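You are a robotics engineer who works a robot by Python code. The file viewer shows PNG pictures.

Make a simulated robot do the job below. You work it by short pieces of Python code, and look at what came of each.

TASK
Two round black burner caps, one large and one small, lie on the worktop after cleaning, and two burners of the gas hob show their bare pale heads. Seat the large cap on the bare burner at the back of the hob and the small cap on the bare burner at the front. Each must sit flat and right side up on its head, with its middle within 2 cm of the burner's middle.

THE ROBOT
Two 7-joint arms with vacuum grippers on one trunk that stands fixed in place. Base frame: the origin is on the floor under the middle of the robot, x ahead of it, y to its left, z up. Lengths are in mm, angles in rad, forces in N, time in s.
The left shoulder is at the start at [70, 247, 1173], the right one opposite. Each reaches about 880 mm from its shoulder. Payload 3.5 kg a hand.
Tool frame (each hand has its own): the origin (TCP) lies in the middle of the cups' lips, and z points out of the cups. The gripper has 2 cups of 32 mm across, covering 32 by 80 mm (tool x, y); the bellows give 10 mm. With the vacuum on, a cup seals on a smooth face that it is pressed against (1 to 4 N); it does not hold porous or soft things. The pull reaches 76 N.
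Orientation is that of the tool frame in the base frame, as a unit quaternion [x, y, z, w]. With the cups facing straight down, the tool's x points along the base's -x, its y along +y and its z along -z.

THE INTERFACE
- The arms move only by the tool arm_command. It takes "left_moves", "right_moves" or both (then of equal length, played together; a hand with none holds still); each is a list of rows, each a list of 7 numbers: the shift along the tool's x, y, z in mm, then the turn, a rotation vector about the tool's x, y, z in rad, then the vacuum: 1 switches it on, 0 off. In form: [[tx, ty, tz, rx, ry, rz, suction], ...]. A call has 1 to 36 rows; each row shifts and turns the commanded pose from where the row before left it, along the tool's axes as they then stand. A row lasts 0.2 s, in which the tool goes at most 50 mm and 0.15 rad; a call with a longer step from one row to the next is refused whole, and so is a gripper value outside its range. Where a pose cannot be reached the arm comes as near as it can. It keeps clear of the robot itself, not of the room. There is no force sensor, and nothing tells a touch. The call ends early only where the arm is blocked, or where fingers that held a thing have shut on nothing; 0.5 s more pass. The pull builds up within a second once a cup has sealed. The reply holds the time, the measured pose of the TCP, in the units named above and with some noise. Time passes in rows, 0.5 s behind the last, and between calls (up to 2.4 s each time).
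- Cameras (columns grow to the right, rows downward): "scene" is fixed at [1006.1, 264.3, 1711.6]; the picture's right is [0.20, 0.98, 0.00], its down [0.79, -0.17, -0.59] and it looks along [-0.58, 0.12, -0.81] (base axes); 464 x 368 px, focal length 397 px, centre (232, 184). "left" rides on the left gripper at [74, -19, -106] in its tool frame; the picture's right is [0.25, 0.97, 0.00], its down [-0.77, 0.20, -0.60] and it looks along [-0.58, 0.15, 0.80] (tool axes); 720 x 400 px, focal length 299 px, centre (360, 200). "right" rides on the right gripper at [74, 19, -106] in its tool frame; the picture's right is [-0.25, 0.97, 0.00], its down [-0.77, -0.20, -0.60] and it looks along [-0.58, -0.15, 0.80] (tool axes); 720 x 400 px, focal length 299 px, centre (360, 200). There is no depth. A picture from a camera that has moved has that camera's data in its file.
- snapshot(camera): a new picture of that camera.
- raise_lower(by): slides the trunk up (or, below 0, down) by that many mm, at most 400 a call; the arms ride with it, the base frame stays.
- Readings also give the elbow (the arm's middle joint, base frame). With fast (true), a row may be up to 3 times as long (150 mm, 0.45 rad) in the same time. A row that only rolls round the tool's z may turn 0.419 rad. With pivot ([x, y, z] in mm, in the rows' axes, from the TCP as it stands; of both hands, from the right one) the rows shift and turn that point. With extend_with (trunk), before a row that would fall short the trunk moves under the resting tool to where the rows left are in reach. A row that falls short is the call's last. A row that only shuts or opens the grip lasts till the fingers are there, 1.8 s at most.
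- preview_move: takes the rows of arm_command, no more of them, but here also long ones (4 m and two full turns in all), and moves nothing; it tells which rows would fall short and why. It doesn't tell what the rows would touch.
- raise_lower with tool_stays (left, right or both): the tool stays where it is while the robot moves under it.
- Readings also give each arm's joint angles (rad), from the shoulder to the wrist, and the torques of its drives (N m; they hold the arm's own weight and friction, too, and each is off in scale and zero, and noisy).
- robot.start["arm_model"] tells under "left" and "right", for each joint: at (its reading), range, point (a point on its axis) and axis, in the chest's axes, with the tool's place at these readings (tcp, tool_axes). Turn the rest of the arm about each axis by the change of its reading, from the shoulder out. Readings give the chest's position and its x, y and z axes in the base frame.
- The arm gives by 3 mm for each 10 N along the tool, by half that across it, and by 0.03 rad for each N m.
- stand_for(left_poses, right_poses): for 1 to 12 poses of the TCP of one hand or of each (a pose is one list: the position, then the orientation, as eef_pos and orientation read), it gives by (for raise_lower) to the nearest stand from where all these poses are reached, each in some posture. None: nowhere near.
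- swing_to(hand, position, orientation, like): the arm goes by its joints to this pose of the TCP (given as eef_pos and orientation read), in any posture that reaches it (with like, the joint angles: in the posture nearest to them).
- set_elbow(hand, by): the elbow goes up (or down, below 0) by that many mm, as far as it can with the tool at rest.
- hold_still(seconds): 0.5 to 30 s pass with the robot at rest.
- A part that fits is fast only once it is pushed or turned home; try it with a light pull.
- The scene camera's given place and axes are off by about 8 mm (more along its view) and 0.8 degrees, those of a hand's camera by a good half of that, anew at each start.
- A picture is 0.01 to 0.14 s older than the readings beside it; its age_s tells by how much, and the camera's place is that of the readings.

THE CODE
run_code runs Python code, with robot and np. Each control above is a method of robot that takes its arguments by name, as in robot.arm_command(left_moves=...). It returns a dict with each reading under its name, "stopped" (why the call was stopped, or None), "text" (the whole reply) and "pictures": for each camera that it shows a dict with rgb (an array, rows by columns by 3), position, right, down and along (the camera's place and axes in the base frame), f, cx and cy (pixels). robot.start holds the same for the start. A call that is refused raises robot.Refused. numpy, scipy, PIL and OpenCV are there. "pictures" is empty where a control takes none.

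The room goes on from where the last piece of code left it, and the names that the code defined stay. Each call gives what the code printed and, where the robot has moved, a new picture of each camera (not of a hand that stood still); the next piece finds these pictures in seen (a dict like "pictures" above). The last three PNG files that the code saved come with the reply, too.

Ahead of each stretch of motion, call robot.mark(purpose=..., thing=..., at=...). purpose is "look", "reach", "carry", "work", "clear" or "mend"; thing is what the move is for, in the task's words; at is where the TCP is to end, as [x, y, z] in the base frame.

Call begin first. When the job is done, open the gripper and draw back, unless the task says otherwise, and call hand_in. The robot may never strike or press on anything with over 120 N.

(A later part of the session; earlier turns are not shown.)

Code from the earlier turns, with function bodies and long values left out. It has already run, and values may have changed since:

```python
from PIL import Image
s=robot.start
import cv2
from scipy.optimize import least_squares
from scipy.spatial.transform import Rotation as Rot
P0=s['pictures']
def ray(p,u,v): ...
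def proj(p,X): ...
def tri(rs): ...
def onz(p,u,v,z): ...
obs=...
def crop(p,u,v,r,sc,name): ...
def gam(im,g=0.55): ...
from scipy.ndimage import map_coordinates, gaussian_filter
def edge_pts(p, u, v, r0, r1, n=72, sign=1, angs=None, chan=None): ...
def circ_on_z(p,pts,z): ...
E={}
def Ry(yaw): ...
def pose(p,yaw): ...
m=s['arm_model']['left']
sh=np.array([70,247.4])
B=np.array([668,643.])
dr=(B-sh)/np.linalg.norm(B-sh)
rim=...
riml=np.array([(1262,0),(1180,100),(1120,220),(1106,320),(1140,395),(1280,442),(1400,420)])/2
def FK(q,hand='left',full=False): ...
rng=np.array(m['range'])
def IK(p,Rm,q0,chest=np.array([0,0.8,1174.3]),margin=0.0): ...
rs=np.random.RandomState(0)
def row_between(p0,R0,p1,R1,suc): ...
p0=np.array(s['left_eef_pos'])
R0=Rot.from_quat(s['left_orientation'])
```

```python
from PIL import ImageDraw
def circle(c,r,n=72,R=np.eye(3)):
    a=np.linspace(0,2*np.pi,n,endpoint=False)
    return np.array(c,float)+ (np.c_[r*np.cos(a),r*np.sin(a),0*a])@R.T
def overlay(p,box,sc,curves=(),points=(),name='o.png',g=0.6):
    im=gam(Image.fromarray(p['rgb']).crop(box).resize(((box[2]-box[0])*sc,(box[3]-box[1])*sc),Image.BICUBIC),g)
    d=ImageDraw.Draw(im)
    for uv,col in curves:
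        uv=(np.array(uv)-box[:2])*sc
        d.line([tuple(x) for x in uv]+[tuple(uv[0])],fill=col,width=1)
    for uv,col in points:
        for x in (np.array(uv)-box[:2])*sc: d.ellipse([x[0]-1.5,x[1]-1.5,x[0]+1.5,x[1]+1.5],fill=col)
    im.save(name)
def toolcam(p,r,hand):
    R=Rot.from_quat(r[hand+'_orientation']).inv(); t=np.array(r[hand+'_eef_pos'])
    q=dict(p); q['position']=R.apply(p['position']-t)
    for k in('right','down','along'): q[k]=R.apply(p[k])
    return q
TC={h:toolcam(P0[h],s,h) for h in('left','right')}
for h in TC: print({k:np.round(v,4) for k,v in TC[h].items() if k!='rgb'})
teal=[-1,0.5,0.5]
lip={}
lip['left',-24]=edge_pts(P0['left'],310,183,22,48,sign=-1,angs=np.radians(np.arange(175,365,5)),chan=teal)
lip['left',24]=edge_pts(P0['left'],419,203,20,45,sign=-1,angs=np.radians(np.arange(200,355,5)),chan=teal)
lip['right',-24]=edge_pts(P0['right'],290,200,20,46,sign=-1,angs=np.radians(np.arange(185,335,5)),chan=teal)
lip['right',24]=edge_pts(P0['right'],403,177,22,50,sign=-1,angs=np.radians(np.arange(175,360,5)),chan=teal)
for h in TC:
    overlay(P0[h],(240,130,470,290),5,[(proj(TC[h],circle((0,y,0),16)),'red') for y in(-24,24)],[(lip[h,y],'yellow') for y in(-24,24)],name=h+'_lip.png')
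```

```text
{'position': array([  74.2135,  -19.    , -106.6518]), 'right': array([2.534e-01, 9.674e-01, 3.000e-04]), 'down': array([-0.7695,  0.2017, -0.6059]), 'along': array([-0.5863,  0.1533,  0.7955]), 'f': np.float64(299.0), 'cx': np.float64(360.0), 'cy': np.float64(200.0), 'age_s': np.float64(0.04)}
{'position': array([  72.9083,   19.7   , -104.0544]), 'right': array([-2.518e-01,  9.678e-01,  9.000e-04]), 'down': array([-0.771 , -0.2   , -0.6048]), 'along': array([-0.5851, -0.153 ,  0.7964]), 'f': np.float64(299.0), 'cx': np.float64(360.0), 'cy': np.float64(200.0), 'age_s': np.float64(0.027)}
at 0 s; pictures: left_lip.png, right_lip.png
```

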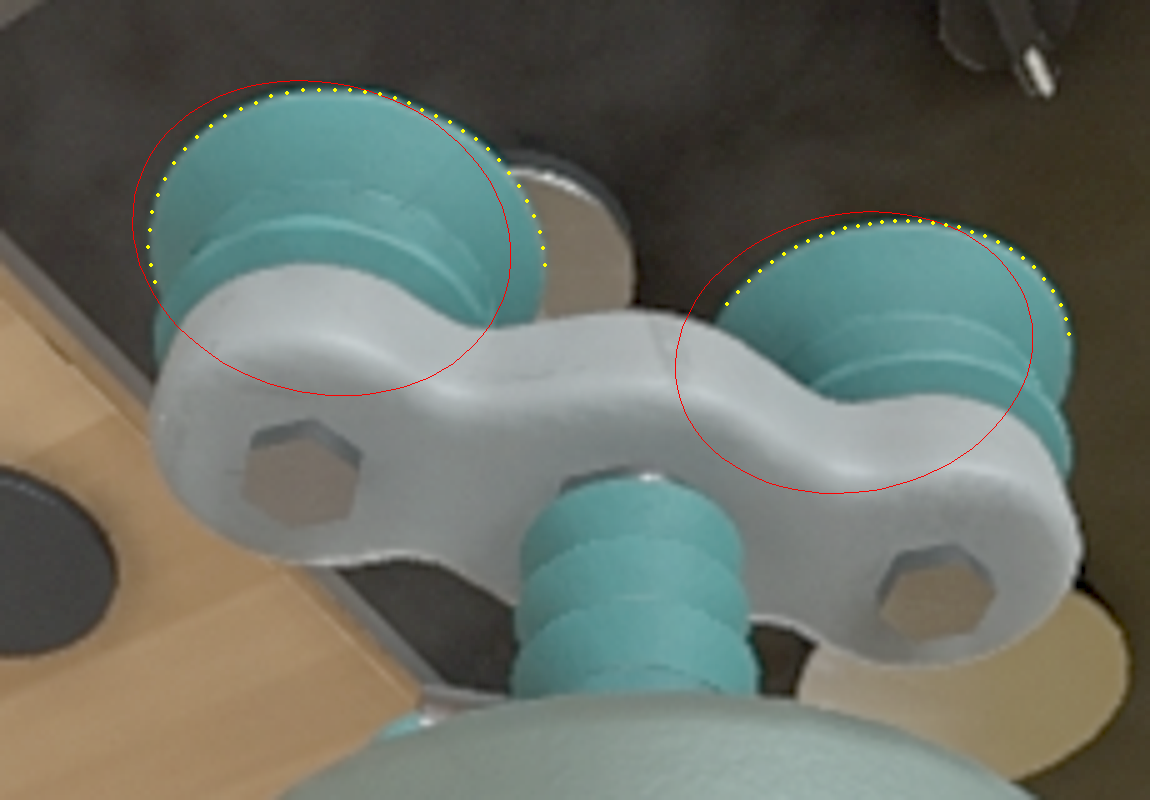

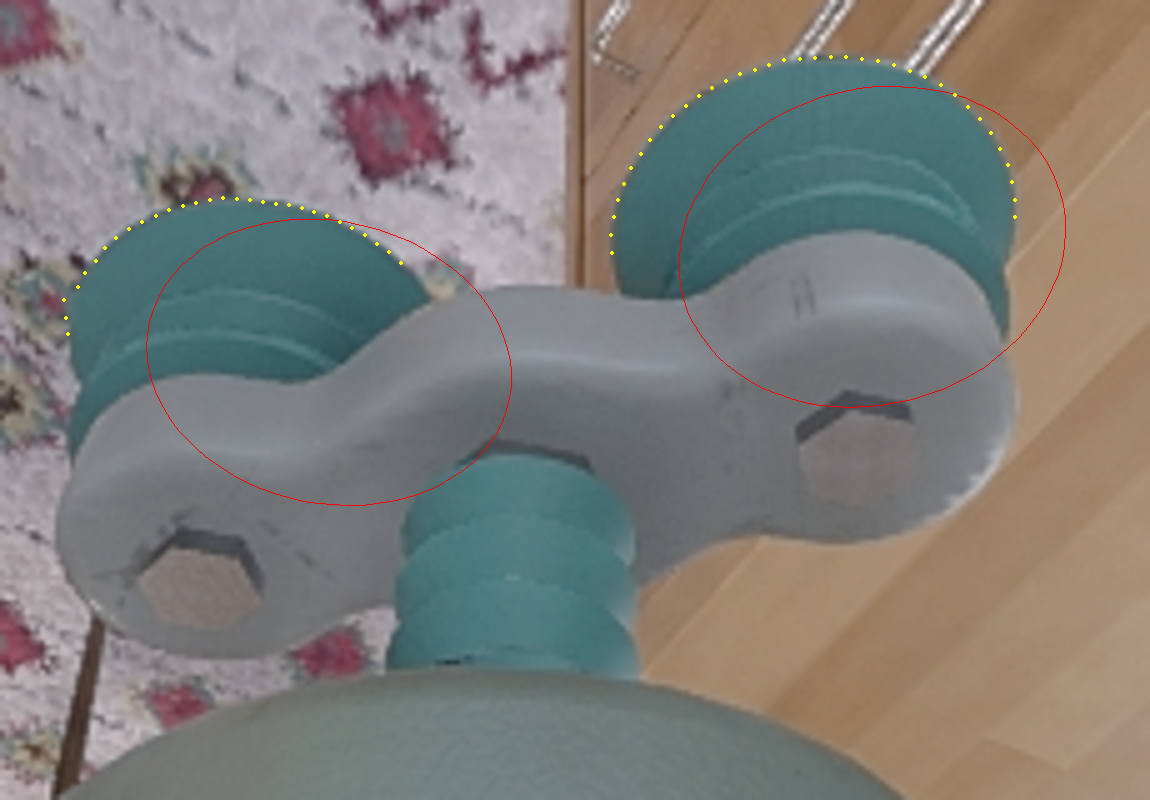

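```python
from scipy.spatial import ConvexHull
# partial burner arcs in the left picture
E['bs','left']=edge_pts(P0['left'],345,181,12,28,sign=-1,angs=np.radians(np.arange(-85,25,6)))
E['bl','left']=np.r_[edge_pts(P0['left'],434,266,14,42,sign=-1,angs=np.radians(np.arange(-35,60,5)))]
E['bl','left']=np.r_[E['bl','left'],edge_pts(P0['left'],434,266,28,40,sign=-1,angs=np.radians(np.arange(178,194,3)))]
overlay(P0['left'],(320,140,480,300),6,points=[(E['bs','left'],'red'),(E['bl','left'],'red')],name='a.png')
def adj(p,e):
    A=np.c_[p['right'],p['down'],p['along']]
    U,_,Vt=np.linalg.svd(A); A=U@Vt
    A2=A@Rot.from_rotvec(e[3:6]).as_matrix()
    q=dict(p); q['position']=p['position']+A@e[:3]; q['right'],q['down'],q['along']=A2.T
    return q
def sdist(poly,pts):
    h=ConvexHull(poly); return (pts@h.equations[:,:2].T+h.equations[:,2]).max(1)
OBS=[dict(obj=k,cam=c,p=P0[c],pts=pts,view=c+'0') for (k,c),pts in E.items()]
PTS={'corner':[(c,P0[c],c+'0',uv) for c,uv in obs['corner'].items()],'seam':[(c,P0[c],c+'0',uv) for c,uv in obs['seam'].items()],
 'k1':[('scene',P0['scene'],'scene0',(836/3,474/3)),('left',P0['left'],'left0',(846/2,182/2))],
 'k3':[('scene',P0['scene'],'scene0',(917/3,508/3)),('left',P0['left'],'left0',(897/2,296/2))],
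 'k4':[('scene',P0['scene'],'scene0',(947/3,465/3)),('left',P0['left'],'left0',(993/2,250/2))]}
NOM={h:dict(TC[h],position=np.array([74.,y,-106.])) for h,y in(('left',-19),('right',19))}
def BA(verbose=True,lipsig=2.0):
    par={'scene':np.zeros(6),'left':np.zeros(6),'right':np.zeros(6),'small':np.array([636,250,21.]),'large':np.array([706,319,43.]),
         'top':np.array([911.,6.]),'bs':np.array([540,459,918,33.]),'bl':np.array([668,643,918,55.]),'lip':np.array([0.,16.])}
    for k,v in PTS.items(): par['P'+k]=tri([ray(p,*uv) for c,p,vw,uv in v])[0]
    views=sorted({o['view'] for o in OBS if o['cam']!='scene'})
    for v in views: par['V'+v]=np.zeros(6)
    keys=list(par); idx={}; n=0
    for k in keys: idx[k]=slice(n,n+len(par[k])); n+=len(par[k])
    def f(x,det=False):
        g={k:x[idx[k]] for k in keys}; out=[]; D=[]
        def cam(c,p,vw): return adj(p,g[c]+(g['V'+vw] if 'V'+vw in g else 0))
        for o in OBS:
            q=cam(o['cam'],o['p'],o['view']); a=g[o['obj']]
            if o['obj'] in('small','large'):
                z,t=g['top']; C=np.r_[circle((a[0],a[1],z),a[2]-0.7),circle((a[0],a[1],z-0.7),a[2]),circle((a[0],a[1],z-t+0.7),a[2]),circle((a[0],a[1],z-t),a[2]-0.7)]
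            else: C=circle(a[:3],a[3])
            d=sdist(proj(q,C),o['pts']); D.append((o['obj'],o['view'],round(float(d.mean()),2),round(float(d.std()),2)))
            out.append(d/0.3*np.sqrt(6/max(len(d),12)))
        for (h,y),pts in lip.items():
            d=sdist(proj(adj(NOM[h],g[h]),circle((0,y,g['lip'][0]),g['lip'][1])),pts); D.append(('lip',h,round(float(d.mean()),2),round(float(d.std()),2)))
            out.append(d/0.3*np.sqrt(4/len(d)))
        for k,v in PTS.items():
            for c,p,vw,uv in v:
                d=proj(cam(c,p,vw),g['P'+k])-uv; out.append(d/0.7); D.append((k,vw,np.round(d,1)))
        out+= [g['scene']/[5,5,9,.009,.009,.009],g['left']/[3,3,4,.005,.005,.005],g['right']/[3,3,4,.005,.005,.005],(g['lip']-[0,16])/[lipsig,0.4],[(g['bs'][2]-g['bl'][2])/1.0]]
        for v in views: out.append(g['V'+v]/[.7,.7,.7,.002,.002,.002])
        return D if det else np.concatenate(out)
    r=least_squares(f,np.concatenate([par[k] for k in keys]),x_scale='jac',loss='soft_l1',f_scale=1.5)
    sd=np.sqrt(np.diag(np.linalg.pinv(r.jac.T@r.jac)))
    if verbose:
        for k in keys: print(k,np.round(r.x[idx[k]],3),'+-',np.round(sd[idx[k]],3))
        print(f(r.x,True),r.cost)
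    return {k:r.x[idx[k]] for k in keys}
np.set_printoptions(suppress=True,linewidth=200)
G=BA()
```

```text
scene [ 3.014 -0.795 15.641  0.001 -0.001 -0.006] +- [3.862 3.999 4.81  0.005 0.004 0.003]
left [-2.878 -0.59   0.206 -0.     0.004  0.002] +- [0.501 1.072 1.365 0.003 0.004 0.002]
right [5.248 1.264 4.203 0.    0.008 0.008] +- [0.474 1.095 1.369 0.004 0.004 0.002]
small [635.427 253.99   19.563] +- [2.041 1.139 0.211]
large [704.441 321.618  41.358] +- [2.416 1.308 0.306]
top [919.383   7.926] +- [3.117 0.518]
bs [543.172 458.042 931.229  32.259] +- [1.591 1.471 2.875 0.331]
bl [666.763 637.905 931.546  53.878] +- [2.31  2.576 2.853 0.412]
lip [-0.935 16.448] +- [1.666 0.102]
Pcorner [540.471 280.454 913.772] +- [1.664 1.211 3.038]
Pseam [515.776 240.573 910.597] +- [1.62  1.181 3.051]
Pk1 [400.662 512.07  941.205] +- [1.297 1.825 3.871]
Pk3 [452.176 563.527 946.252] +- [1.56  2.208 3.542]
Pk4 [413.337 602.426 945.992] +- [1.409 2.591 3.732]
Vleft0 [ 0.029  0.368  0.335 -0.     0.001 -0.   ] +- [0.696 0.715 0.728 0.002 0.002 0.002]
Vright0 [-0.322 -0.229 -0.285  0.     0.    -0.   ] +- [0.736 0.69  0.72  0.002 0.002 0.002]
[('small', 'scene0', -0.05, 0.11), ('large', 'scene0', 0.02, 0.13), ('small', 'right0', 0.02, 0.13), ('large', 'right0', -0.02, 0.13), ('small', 'left0', 0.01, 0.12), ('large', 'left0', 0.01, 0.14), ('bs', 'scene0', 0.0, 0.14), ('bl', 'scene0', 0.11, 0.17), ('bs', 'left0', -0.0, 0.24), ('bl', 'left0', -0.08, 0.18), ('lip', 'left', 0.01, 0.22), ('lip', 'left', 0.02, 0.09), ('lip', 'right', -0.01, 0.37), ('lip', 'right', 0.03, 0.14), ('corner', 'scene0', array([-0.7,  0.3])), ('corner', 'right0', array([ 0.1, -0.2])), ('corner', 'left0', array([0.1, 0.1])), ('seam', 'scene0', array([-0.4, -0.5])), ('seam', 'right0', array([-0.4, -0.6])), ('seam',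 'left0', array([0.2, 1.2])), ('k1', 'scene0', array([ 0.3, -0.1])), ('k1', 'left0', array([-0.1, -0. ])), ('k3', 'scene0', array([-0.2,  0.1])), ('k3', 'left0', array([0.1, 0. ])), ('k4', 'scene0', array([-0.,  0.])), ('k4', 'left0', array([0., 0.]))] 23.080108129525517
at 0 s; pictures: a.png
```

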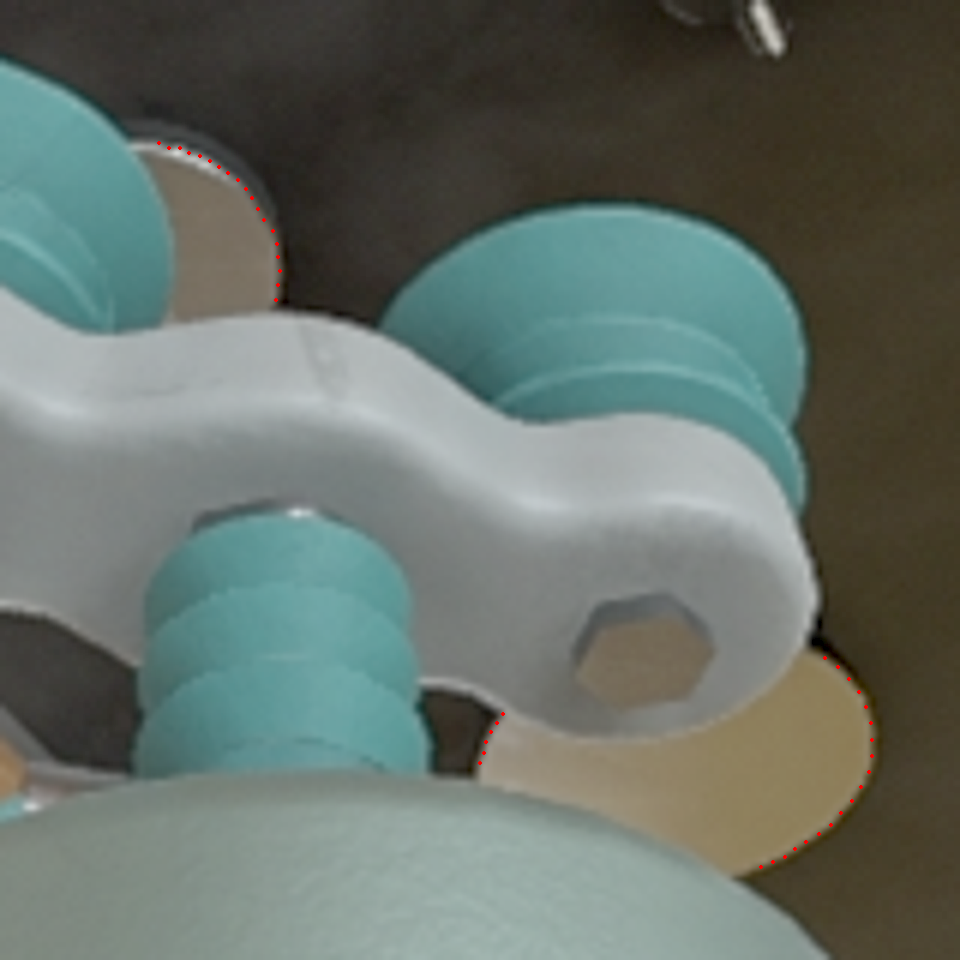

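```python
from scipy.interpolate import CubicSpline
from scipy.spatial.transform import Slerp
cmd={'p':np.array([397.0,445.0,1149.3]),'R':Rot.from_quat([0,1,0,0])}
def bez(ctrl,t):
    c=np.array(ctrl,float)
    while len(c)>1: c=c[:-1]*(1-t)+c[1:]*t
    return c[0]
def plan(ctrl,R1,suc,vmax=45,n=None):
    ctrl=[cmd['p']]+[np.array(c,float) for c in ctrl]
    ts=np.linspace(0,1,400); X=np.array([bez(ctrl,t) for t in ts])
    L=np.r_[0,np.cumsum(np.linalg.norm(np.diff(X,axis=0),axis=1))]
    sl=Slerp([0,1],Rot.concatenate([cmd['R'],R1]))
    k=n or 1
    while True:
        w=np.sin(np.pi*(np.arange(k)+0.5)/k)**0.7; u=np.r_[0,np.cumsum(w)/w.sum()]; u[-1]=1
        ps=np.array([np.interp(u*L[-1],L,X[:,i]) for i in range(3)]).T; Rs=sl(u)
        rows=[row_between(ps[i],Rs[i],ps[i+1],Rs[i+1],suc) for i in range(k)]
        a=np.array(rows)
        if np.linalg.norm(a[:,:3],axis=1).max()<=vmax and np.linalg.norm(a[:,3:6],axis=1).max()<=0.14: break
        k+=1
    return rows,ps
def run(rows):
    r=robot.arm_command(left_moves=rows)
    for w in rows:
        cmd['p']=cmd['p']+cmd['R'].apply(w[:3]); cmd['R']=cmd['R']*Rot.from_rotvec(w[3:6])
    print('cmd',np.round(cmd['p'],1),np.round(cmd['R'].as_quat(),3),'stopped',r['stopped'])
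    print(r['text'])
    return r
tgt=np.array([704.4,321.6-42,965.])
rows,ps=plan([(600,335,1110),(704.4,279.6,1040),tgt],Ry(0),0)
print(len(rows),robot.preview_move(left_moves=rows)['text'])
robot.mark(purpose='reach',thing='large burner cap',at=[704.4,279.6,917.0])
r1=run(rows)
```

```text
14 every row is in reach
cmd [704.4 279.6 965. ] [0. 1. 0. 0.] stopped None
time: 3.3
left_eef_pos: [705.1, 280.2, 963.8]
left_orientation: [0.0, 1.0, 0.0, -0.001]
left_joint angles: [1.972, -0.019, -0.33, 0.918, -0.595, -0.995, 0.4]
left_joint torques: [25.11, -1.31, -1.6, -6.73, -0.06, -0.02, 0.07]
left_elbow: [410.8, 251.3, 1284.7]
right_eef_pos: [458.2, 25.2, 1162.7]
right_orientation: [0.0, 1.0, 0.0, -0.002]
right_joint angles: [2.494, -0.019, 1.126, 1.592, 1.075, -0.915, 0.063]
right_joint torques: [13.69, 5.64, 3.72, -5.46, 0.07, 0.07, -0.21]
right_elbow: [293.8, -214.8, 1447.3]
left joints allow a turn about the tool's z of: [4.189, -4.189]
trunk travel left (down, up): [-669.0, 171.0]
chest position: [-0.0, 0.9, 1174.3]
chest axes: [[1.0, 0.0, -0.0002], [0.0, 1.0, -0.0002], [0.0002, 0.0002, 1.0]]
at 3 s; pictures: scene, left
```

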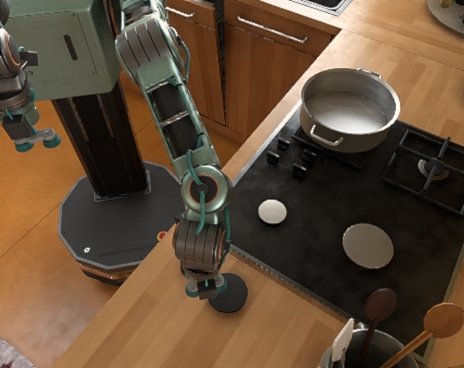

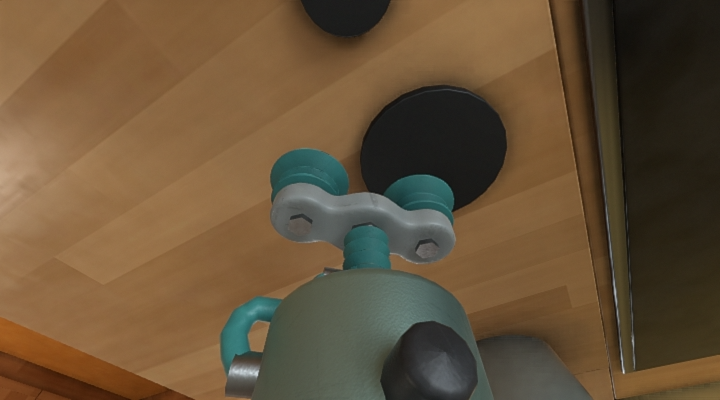

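```python
def snap(cam='left',n=6):
    rs_=[robot.snapshot(camera=cam) for _ in range(n)]
    ps=[r['pictures'][cam] for r in rs_]
    p=dict(ps[0])
    for k in('position','right','down','along'): p[k]=np.mean([q[k] for q in ps],0)
    p['rgb']=np.mean([q['rgb'] for q in ps],0).round().astype(np.uint8)
    print('cam pos',np.round(p['position'],2),np.round(np.std([q['position'] for q in ps],0),2))
    if 'left_eef_pos' in rs_[0]:
        p['tcp']=np.mean([r['left_eef_pos'] for r in rs_],0); p['tq']=np.mean([r['left_joint torques'] for r in rs_],0)
        print('tcp',np.round(p['tcp'],2),np.round(np.std([r['left_eef_pos'] for r in rs_],0),2),'tq',np.round(p['tq'],2))
    return p
L1=snap()
def model_edges(p,camname,C,win=6,sign=1,chan=None,mask=None,minc=1.0,step=1):
    q=adj(p,G[camname]); uv=proj(q,C); h=ConvexHull(uv); V=uv[h.vertices]
    g=p['rgb'].astype(float); g=g.mean(2) if chan is None else g@np.array(chan,float)
    out=[]; rr=np.arange(-win,win,0.1)
    for i in range(0,len(V),step):
        t=V[(i+1)%len(V)]-V[i-1]; nrm=np.array([t[1],-t[0]])/np.linalg.norm(t)
        xy=V[i]+rr[:,None]*nrm
        if xy[:,0].min()<2 or xy[:,1].min()<2 or xy[:,0].max()>g.shape[1]-2 or xy[:,1].max()>g.shape[0]-2: continue
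        if mask is not None and mask[xy[:,1].astype(int),xy[:,0].astype(int)].any(): continue
        val=map_coordinates(g,[xy[:,1]-.5,xy[:,0]-.5],order=1)
        d=sign*np.gradient(gaussian_filter(val,5))*10; j=np.argmax(d)
        if d[j]>minc and 3<j<len(rr)-4: out.append(xy[j])
    return np.array(out)
gm=np.zeros((400,720),np.uint8)
cv2.fillPoly(gm,[np.array([(268,180),(275,157),(295,146),(320,148),(342,163),(350,190),(380,192),(395,178),(420,172),(445,180),(456,198),(458,250),(440,265),(400,262),(440,280),(470,310),(495,400),(220,400),(218,330),(240,298),(285,293),(320,268),(342,262),(340,248),(300,245),(272,232)])],1)
gm=cv2.dilate(gm,np.ones((3,3),np.uint8))>0
def capC(a,z,t): return np.r_[circle((a[0],a[1],z),a[2]),circle((a[0],a[1],z-t),a[2])]
e1=model_edges(L1,'left',capC(G['large'],*G['top']),win=8,mask=gm,chan=[1,0,0])
e2=model_edges(L1,'left',capC(G['small'],*G['top']),win=8,mask=gm,chan=[1,0,0])
q=adj(L1,G['left'])
overlay(L1,(260,0,540,240),4,[(proj(q,circle((*G[k][:2],G['top'][0]),G[k][2])),'red') for k in('small','large')],[(e1,'yellow'),(e2,'yellow')],name='a.png',g=0.5)
OBS+= [dict(obj='large',cam='left',p=L1,pts=e1,view='left1'),dict(obj='small',cam='left',p=L1,pts=e2,view='left1')]
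G=BA()
```

```text
cam pos [ 630.7  261.4 1068.7] [0. 0. 0.]
scene [ 2.562 -0.461 14.828  0.    -0.    -0.006] +- [3.705 3.883 2.878 0.005 0.004 0.003]
left [-3.053 -0.468  0.246  0.001  0.005  0.003] +- [0.369 1.057 1.363 0.003 0.003 0.002]
right [5.417 1.343 4.254 0.001 0.006 0.007] +- [0.367 1.072 1.365 0.003 0.003 0.002]
small [635.718 254.1    19.699] +- [0.782 0.639 0.121]
large [704.738 321.657  41.565] +- [0.922 0.727 0.178]
top [917.849   7.636] +- [1.94  0.382]
bs [543.336 458.449 930.09   32.316] +- [0.814 0.816 2.085 0.291]
bl [667.162 638.727 930.412  54.011] +- [1.263 1.236 2.178 0.255]
lip [-0.916 16.444] +- [1.662 0.101]
Pcorner [540.495 280.537 912.593] +- [0.921 0.85  2.143]
Pseam [515.748 240.599 909.449] +- [1.001 0.842 2.198]
Pk1 [400.553 512.617 940.038] +- [1.075 1.291 3.275]
Pk3 [452.193 564.202 945.174] +- [1.258 1.492 2.988]
Pk4 [413.252 603.259 944.911] +- [1.186 1.795 3.202]
Vleft0 [ 0.056  0.293  0.431 -0.     0.001  0.   ] +- [0.661 0.665 0.734 0.002 0.002 0.002]
Vleft1 [-0.015  0.105 -0.061 -0.     0.    -0.   ] +- [0.608 0.621 0.675 0.002 0.002 0.002]
Vright0 [-0.35  -0.265 -0.305  0.     0.    -0.   ] +- [0.696 0.676 0.719 0.002 0.002 0.002]
[('small', 'scene0', -0.07, 0.13), ('large', 'scene0', -0.02, 0.13), ('small', 'right0', 0.01, 0.12), ('large', 'right0', -0.06, 0.12), ('small', 'left0', 0.0, 0.14), ('large', 'left0', -0.02, 0.18), ('bs', 'scene0', 0.0, 0.14), ('bl', 'scene0', 0.1, 0.17), ('bs', 'left0', -0.0, 0.24), ('bl', 'left0', -0.08, 0.18), ('large', 'left1', 0.04, 0.21), ('small', 'left1', -0.01, 0.52), ('lip', 'left', 0.01, 0.21), ('lip', 'left', 0.03, 0.09), ('lip', 'right', -0.02, 0.37), ('lip', 'right', 0.03, 0.14), ('corner', 'scene0', array([-0.7,  0.3])), ('corner', 'right0', array([ 0.1, -0.2])), ('corner', 'left0',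 array([0.1, 0.1])), ('seam', 'scene0', array([-0.4, -0.6])), ('seam', 'right0', array([-0.4, -0.6])), ('seam', 'left0', array([0.2, 1.2])), ('k1', 'scene0', array([ 0.3, -0.1])), ('k1', 'left0', array([-0.1, -0. ])), ('k3', 'scene0', array([-0.2,  0.1])), ('k3', 'left0', array([0.1, 0. ])), ('k4', 'scene0', array([ 0., -0.])), ('k4', 'left0', array([-0., -0.]))] 32.35825797368392
at 3 s; pictures: a.png
```

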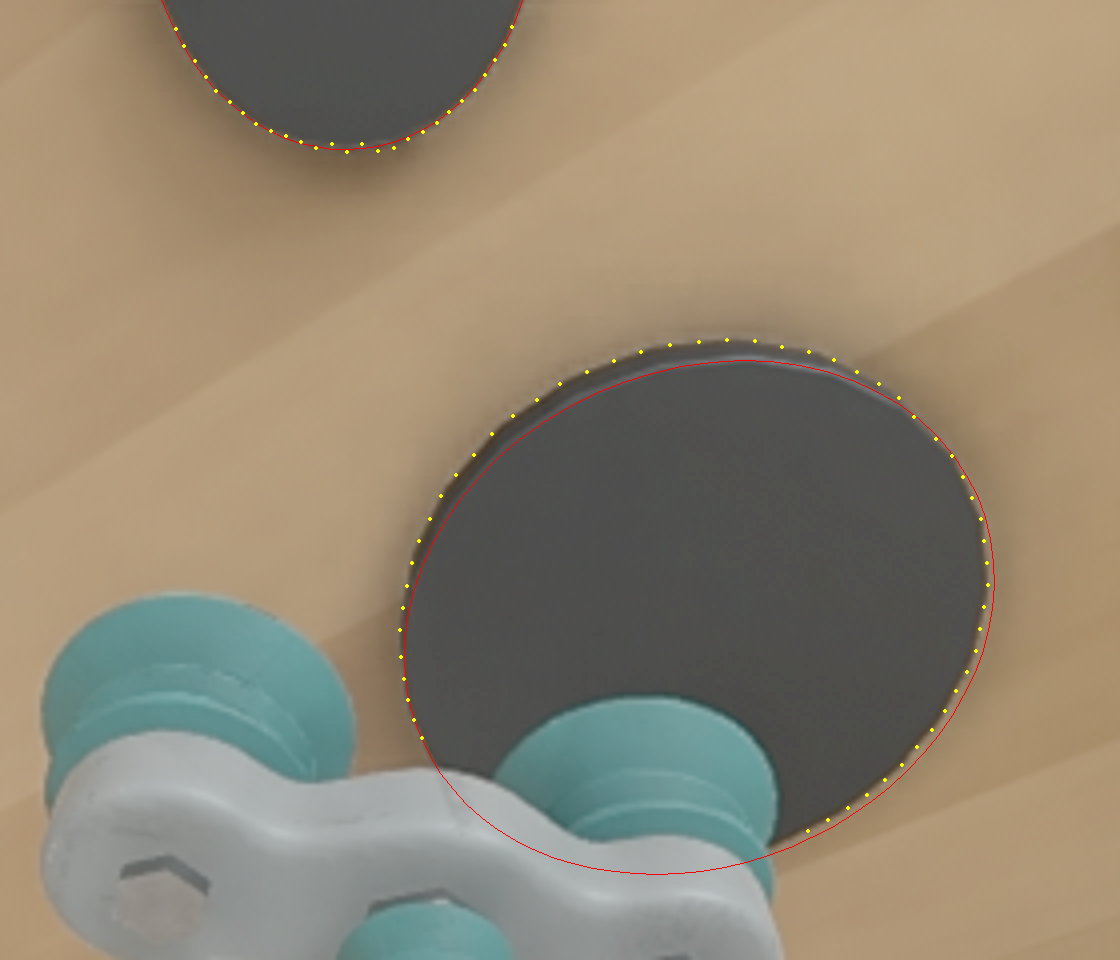

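```python
rows,ps=plan([(704.7,279.7,915.3)],Ry(0),0,vmax=16)
rows[-1][6]=1
rows+=[[0,0,0,0,0,0,1]]*2
r2=run(rows)
L2=r2['pictures']['left']
q=adj(L2,G['left'])
overlay(L2,(250,90,570,330),4,[(proj(q,circle((*G['large'][:2],G['top'][0]),G['large'][2])),'red')],name='a.png',g=0.5)
```

```text
cmd [704.7 279.7 915.3] [0. 1. 0. 0.] stopped None
time: 4.8
left_eef_pos: [704.2, 279.4, 917.7]
left_orientation: [0.0, 1.0, 0.01, 0.001]
left_joint angles: [1.894, -0.04, -0.349, 0.913, -0.557, -0.923, 0.384]
left_joint torques: [-2.7, -0.25, 1.51, 5.83, -0.64, 0.09, 0.15]
left_elbow: [419.9, 242.2, 1259.3]
right_eef_pos: [457.5, 24.7, 1162.9]
right_orientation: [0.0, 1.0, 0.0, -0.001]
right_joint angles: [2.494, -0.019, 1.126, 1.592, 1.075, -0.913, 0.065]
right_joint torques: [13.45, 6.32, 3.55, -5.14, 0.05, 0.13, -0.19]
right_elbow: [293.8, -214.8, 1447.3]
left joints allow a turn about the tool's z of: [4.189, -4.189]
trunk travel left (down, up): [-669.0, 171.0]
chest position: [-0.6, 0.7, 1174.7]
chest axes: [[1.0, 0.0, 0.0005], [0.0, 1.0, 0.0003], [-0.0005, -0.0003, 1.0]]
Traceback (most recent call last):
  File "code12", line 6, in <module>
    L2=r2['pictures']['left']
       ~~~~~~~~~~~~~~^^^^^^^^
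KeyError: 'left'
at 5 s; pictures: scene, left
```

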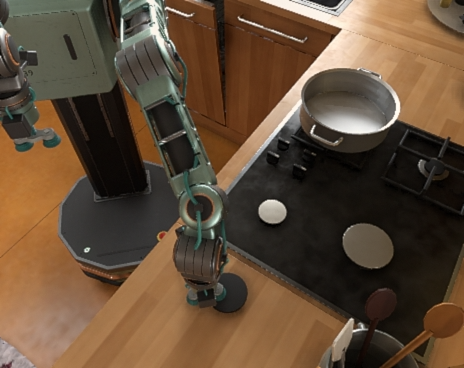

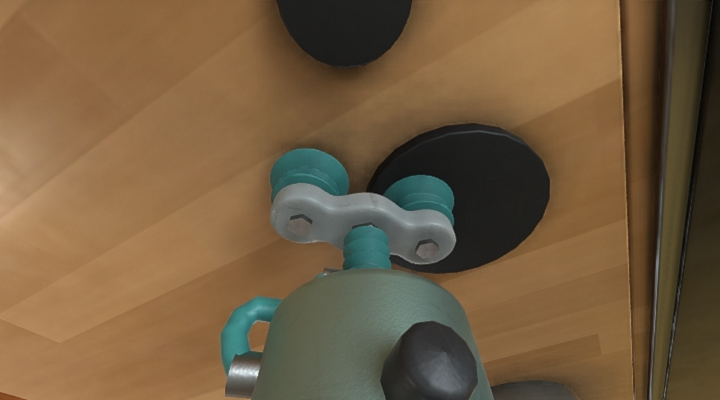

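```python
def held_fit(p,r,c0,win=8,free_tilt=False,name='a.png',chan=[1,0,0],minc=1.0,t=7.7):
    pt=dict(NOM['left'],rgb=p['rgb'])
    e=model_edges(pt,'left',capC((c0[0],c0[1],r),c0[2]+t,t),win=win,mask=gm,chan=chan,minc=minc)
    q=adj(pt,G['left'])
    def C(x):
        R=Rot.from_rotvec([x[3],x[4],0]).as_matrix() if free_tilt else np.eye(3)
        return np.r_[circle(x[:3],r-.7,R=R),circle(x[:3]+R[:,2]*.7,r,R=R),circle(x[:3]+R[:,2]*(t-.7),r,R=R),circle(x[:3]+R[:,2]*t,r-.7,R=R)]
    res=least_squares(lambda x:sdist(proj(q,C(x)),e),np.r_[c0,0,0] if free_tilt else np.array(c0,float),loss='soft_l1',f_scale=.4)
    print('cap top centre in tool frame',np.round(res.x,3),'rms',res.fun.std().round(2),len(e))
    overlay(pt,(250,70,590,310),4,[(proj(q,C(res.x)[72:144]),'red')],[(e,'yellow')],name=name,g=0.5)
    return res.x
L2=seen['left']
held_fit(L2,41.6,(0,42,0)); held_fit(L2,41.6,(0,42,0),free_tilt=True)
```

```text
cap top centre in tool frame [-1.441 43.001 -0.743] rms 0.26 51
cap top centre in tool frame [-1.402 42.959 -0.85   0.002 -0.001] rms 0.26 51
at 5 s; pictures: a.png
```

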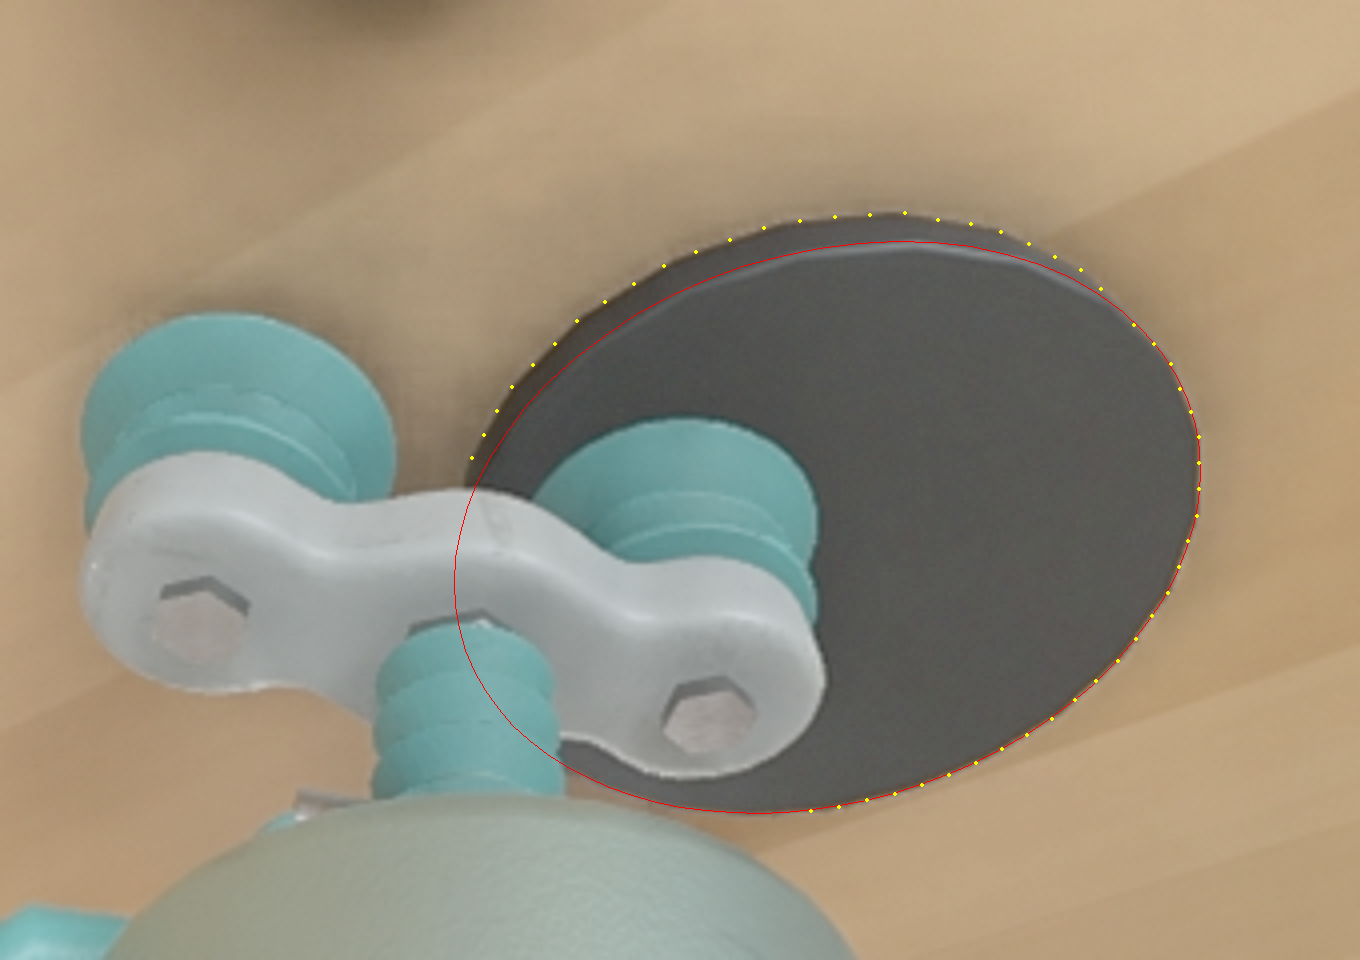

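```python
robot.mark(purpose='carry',thing='large burner cap',at=[630.5,616.0,938.0])
rows,ps=plan([(704.7,279.7,940),(703,288,958)],Ry(-0.03),1,vmax=16)
r3=run(rows)
L3=robot.snapshot(camera='left')['pictures']['left']
held_fit(L3,41.6,(-1.4,43,0)); held_fit(L3,41.6,(-1.4,43,0),free_tilt=True)
```

```text
cmd [703. 288. 958.] [0.015 1.    0.    0.   ] stopped None
time: 6.2
left_eef_pos: [703.2, 286.5, 957.7]
left_orientation: [0.014, 1.0, 0.004, 0.0]
left_joint angles: [1.967, -0.019, -0.347, 0.929, -0.592, -0.979, 0.358]
left_joint torques: [2.32, -0.07, 1.08, 3.37, -0.41, 0.18, 0.16]
left_elbow: [409.9, 247.4, 1284.0]
right_eef_pos: [458.3, 25.0, 1162.7]
right_orientation: [0.0, 1.0, 0.0, -0.002]
right_joint angles: [2.494, -0.019, 1.126, 1.592, 1.075, -0.915, 0.063]
right_joint torques: [13.83, 6.59, 3.71, -5.02, 0.0, 0.19, -0.16]
right_elbow: [293.8, -214.8, 1447.3]
left joints allow a turn about the tool's z of: [4.189, -4.363]
trunk travel left (down, up): [-669.0, 171.0]
chest position: [0.7, -0.2, 1174.7]
chest axes: [[1.0, 0.0, -0.0003], [0.0, 1.0, 0.0], [0.0003, 0.0, 1.0]]
cap top centre in tool frame [-1.412 42.946 -0.711] rms 0.23 52
cap top centre in tool frame [-1.431 43.008 -0.627 -0.    -0.002] rms 0.23 52
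at 6 s; pictures: scene, left, a.png
```

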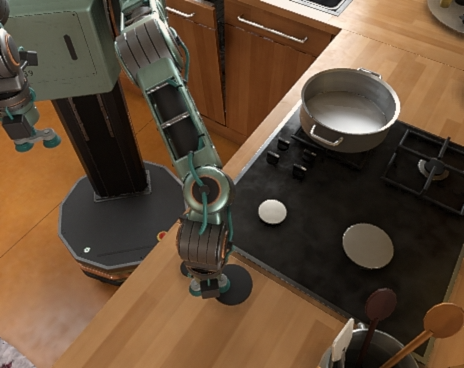

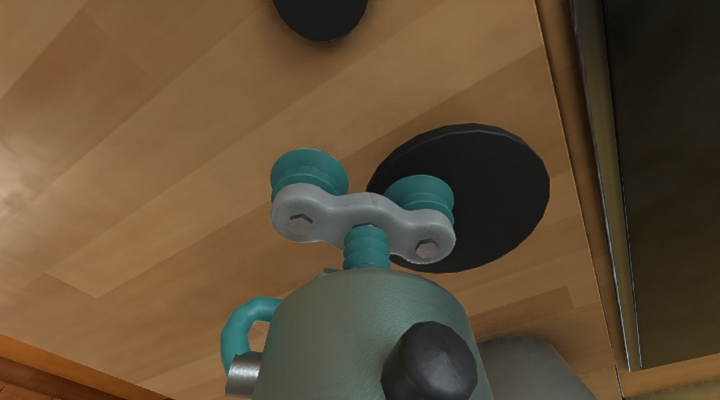

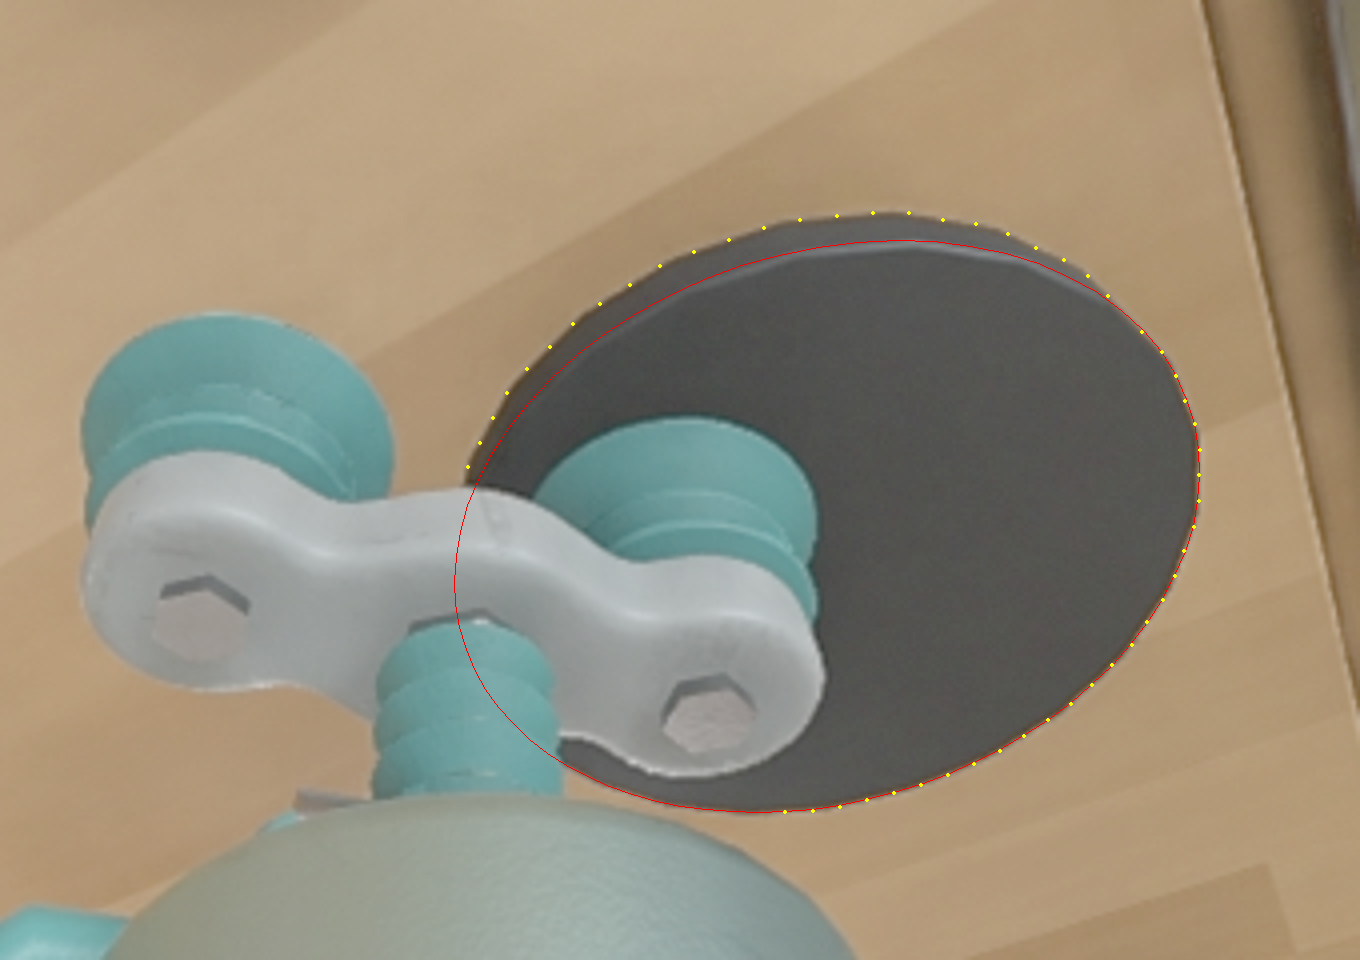

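```python
Rb=Ry(-0.97)
offL=np.array([-1.4,43.0,0])
pb=np.r_[G['bl'][:2],0]-Rb.apply(offL); print(pb)
rows,ps=plan([(695,330,1000),(650,560,1000),(pb[0],pb[1],966)],Rb,1,vmax=40)
pv=robot.preview_move(left_moves=rows)['text']; print(len(rows),pv)
if 'every row' in pv:
    r4=run(rows)
```

```text
[630.90030877 615.57382504   0.        ]
13 every row is in reach
cmd [630.9 615.6 966. ] [0.466 0.885 0.    0.   ] stopped None
time: 9.7
left_eef_pos: [634.1, 617.7, 966.2]
left_orientation: [0.467, 0.884, 0.0, 0.002]
left_joint angles: [1.74, 0.627, -0.267, 0.326, -0.737, -1.316, -0.906]
left_joint torques: [1.53, -1.14, -0.76, 4.23, -0.21, -0.73, 0.09]
left_elbow: [354.4, 462.3, 1193.9]
right_eef_pos: [458.5, 25.5, 1162.4]
right_orientation: [0.0, 1.0, 0.0, -0.002]
right_joint angles: [2.492, -0.019, 1.126, 1.593, 1.075, -0.913, 0.065]
right_joint torques: [14.16, 6.09, 3.65, -5.29, 0.09, 0.08, -0.24]
right_elbow: [293.8, -214.8, 1447.3]
left joints allow a turn about the tool's z of: [2.094, -5.236]
trunk travel left (down, up): [-669.0, 171.0]
chest position: [1.0, 1.4, 1175.0]
chest axes: [[1.0, 0.0, -0.0005], [0.0, 1.0, -0.0004], [0.0005, 0.0004, 1.0]]
at 10 s; pictures: scene, left
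```

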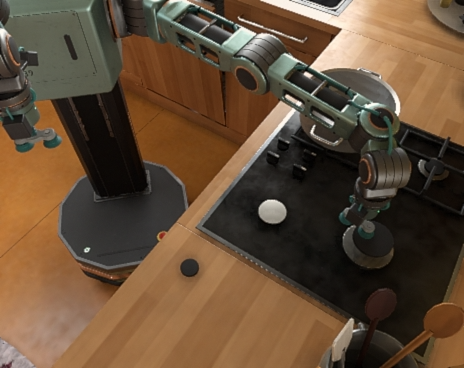

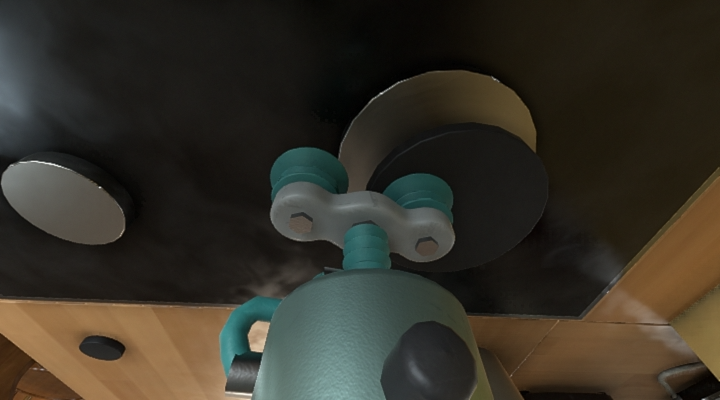

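```python
L4=seen['left']; print(L4['position'],L4['age_s'])
q=adj(L4,G['left'])
# mask of held cap
hm=np.zeros((400,720),np.uint8)
uv=proj(adj(NOM['left'],G['left']),capC((-1.4,43,41.6),7,7.7)); cv2.fillConvexPoly(hm,uv[ConvexHull(uv).vertices].astype(np.int32),1)
hm=(cv2.dilate(hm,np.ones((5,5),np.uint8))>0)|gm
eb=model_edges(L4,'left',circle(G['bl'][:3],G['bl'][3]),win=7,sign=-1,mask=hm)
es=model_edges(L4,'left',circle(G['bs'][:3],G['bs'][3]),win=7,sign=-1,mask=hm)
ec=model_edges(L4,'left',capC(G['small'],*G['top']),win=5,sign=1,chan=[1,0,0],step=2)
overlay(L4,(0,40,600,400),2,[(proj(q,circle(G[k][:3],G[k][3])),'red') for k in('bs','bl')],[(eb,'yellow'),(es,'yellow'),(ec,'yellow')],name='a.png',g=0.5)
OBS+=[dict(obj='bl',cam='left',p=L4,pts=eb,view='left4'),dict(obj='bs',cam='left',p=L4,pts=es,view='left4'),dict(obj='small',cam='left',p=L4,pts=ec,view='left4')]
G=BA()
def tool_of(p):
    A=np.c_[p['right'],p['down'],p['along']]; n=NOM['left']; An=np.c_[n['right'],n['down'],n['along']]
    R=Rot.from_matrix(A@An.T); return p['position']-R.apply(n['position']),R
tp,tR=tool_of(adj(L4,G['Vleft4'])); print(tool_of(L4)[0],tp,'burner in tool',tR.inv().apply(G['bl'][:3]-tp))
```

```text
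[ 575.1  667.3 1070.3] 0.031
scene [ 2.781 -2.034 15.659 -0.002  0.    -0.004] +- [3.66  3.707 2.449 0.004 0.004 0.002]
left [-3.085 -0.416  0.321  0.002  0.005  0.002] +- [0.29  1.031 1.347 0.002 0.002 0.002]
right [5.467 1.293 4.345 0.001 0.006 0.007] +- [0.358 1.063 1.352 0.003 0.003 0.002]
small [635.592 253.885  19.703] +- [0.646 0.571 0.112]
large [704.592 321.414  41.538] +- [0.71  0.597 0.144]
top [917.572   7.693] +- [1.814 0.259]
bs [543.599 458.399 929.159  32.112] +- [0.538 0.554 1.764 0.118]
bl [667.761 638.766 929.102  53.9  ] +- [0.723 0.642 1.816 0.199]
lip [-0.806 16.449] +- [1.645 0.101]
Pcorner [540.428 280.354 912.336] +- [0.849 0.804 2.047]
Pseam [515.662 240.432 909.222] +- [0.94  0.808 2.109]
Pk1 [400.94  512.668 938.745] +- [0.963 1.092 2.996]
Pk3 [452.694 564.315 943.907] +- [1.107 1.248 2.729]
Pk4 [413.741 603.596 943.396] +- [1.023 1.475 2.871]
Vleft0 [-0.012  0.371  0.872 -0.    -0.     0.   ] +- [0.592 0.634 0.722 0.002 0.002 0.001]
Vleft1 [-0.144 -0.083  0.042  0.    -0.    -0.   ] +- [0.568 0.568 0.593 0.002 0.002 0.002]
Vleft4 [ 0.073  0.059 -0.468  0.     0.001 -0.   ] +- [0.616 0.564 0.627 0.002 0.002 0.002]
Vright0 [-0.417 -0.3   -0.304  0.     0.    -0.   ] +- [0.709 0.682 0.717 0.002 0.002 0.002]
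[('small', 'scene0', -0.08, 0.13), ('large', 'scene0', -0.01, 0.15), ('small', 'right0', -0.01, 0.13), ('large', 'right0', -0.06, 0.12), ('small', 'left0', -0.02, 0.14), ('large', 'left0', -0.04, 0.17), ('bs', 'scene0', 0.07, 0.15), ('bl', 'scene0', 0.14, 0.19), ('bs', 'left0', 0.01, 0.25), ('bl', 'left0', -0.0, 0.17), ('large', 'left1', 0.04, 0.2), ('small', 'left1', -0.01, 0.51), ('bl', 'left4', -0.01, 0.43), ('bs', 'left4', -0.02, 0.28), ('small', 'left4', 0.03, 0.14), ('lip', 'left', -0.0, 0.21), ('lip', 'left', 0.04, 0.09), ('lip', 'right', -0.02, 0.37), ('lip', 'right', 0.03, 0.15), ('corner', 'scene0', array([-0.8,  0.3])), ('corner', 'right0', array([ 0.1, -0.1])), ('corner', 'left0', array([0.2, 0.1])), ('seam', 'scene0', array([-0.5, -0.6])), ('seam', 'right0', array([-0.4, -0.5])), ('seam', 'left0', array([0.3, 1.2])), ('k1', 'scene0', array([ 0.2, -0. ])), ('k1', 'left0', array([-0.1, -0. ])), ('k3', 'scene0', array([-0.3,  0.1])), ('k3', 'left0', array([0.1, 0.1])), ('k4', 'scene0', array([-0.,  0.])), ('k4', 'left0', array([0., 0.]))] 42.910415941776705
[633.06111431 616.56571982 964.75597107] [633.02573584 616.89580746 965.15909439] burner in tool [-1.40658709 40.9256774  36.16757966]
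at 10 s; pictures: a.png
```

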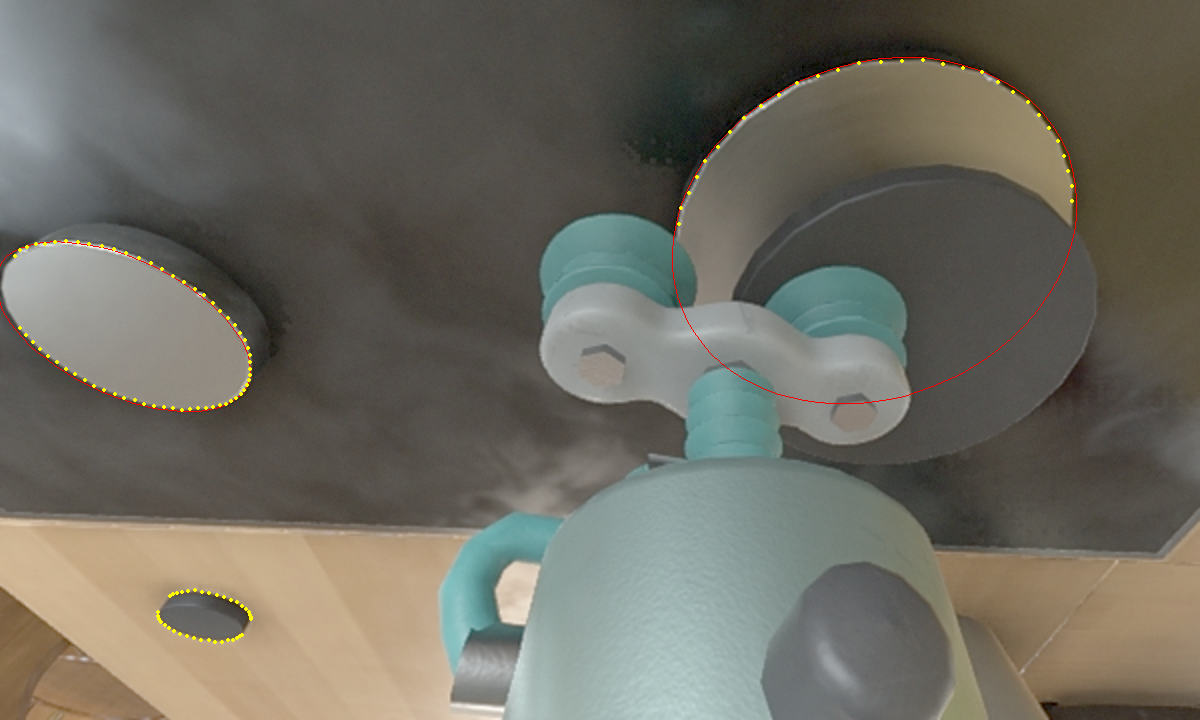

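```python
t=cmd['p']+cmd['R'].apply([0,-1.0,30.3])
rows,ps=plan([t],Rb,1,vmax=11)
r5=run(rows)
L5=robot.snapshot(camera='left')['pictures']['left']
def burner_in_tool(p,key,mask,name='b.png',win=7):
    e=model_edges(p,'left',circle(G[key][:3],G[key][3]),win=win,sign=-1,mask=mask)
    q=adj(p,G['left'])
    res=least_squares(lambda x:sdist(proj(q,circle(x,G[key][3])),e),G[key][:3],loss='soft_l1',f_scale=.4)
    tp,tR=tool_of(p)
    print(key,'base',np.round(res.x,1),'tool',np.round(tR.inv().apply(res.x-tp),1),'rms',res.fun.std().round(2),len(e),'tcp',np.round(tp,1))
    overlay(p,(250,70,590,310),4,[(proj(q,circle(res.x,G[key][3])),'red')],[(e,'yellow')],name=name,g=0.5)
burner_in_tool(L5,'bl',hm,win=5)
```

```text
cmd [630.1 615.  935.7] [0.466 0.885 0.    0.   ] stopped None
time: 10.9
left_eef_pos: [631.9, 617.1, 938.6]
left_orientation: [0.467, 0.884, 0.002, 0.003]
left_joint angles: [1.695, 0.625, -0.278, 0.333, -0.733, -1.257, -0.911]
left_joint torques: [-2.65, -0.21, -1.12, 5.73, -0.42, -0.93, 0.16]
left_elbow: [353.3, 461.1, 1181.1]
right_eef_pos: [457.9, 24.6, 1162.9]
right_orientation: [0.0, 1.0, 0.001, -0.001]
right_joint angles: [2.492, -0.019, 1.126, 1.593, 1.075, -0.911, 0.065]
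right_joint torques: [13.26, 6.08, 3.75, -5.28, 0.0, 0.16, -0.17]
right_elbow: [293.8, -214.8, 1447.3]
left joints allow a turn about the tool's z of: [2.094, -5.236]
trunk travel left (down, up): [-669.0, 171.0]
chest position: [0.3, 0.6, 1173.9]
chest axes: [[1.0, -0.0001, 0.0002], [0.0001, 1.0, 0.0004], [-0.0002, -0.0004, 1.0]]
bl base [668.5 638.1 928.2] tool [-2.  42.7  9.5] rms 0.41 31 tcp [632.  615.7 937.6]
at 11 s; pictures: scene, left, b.png
```

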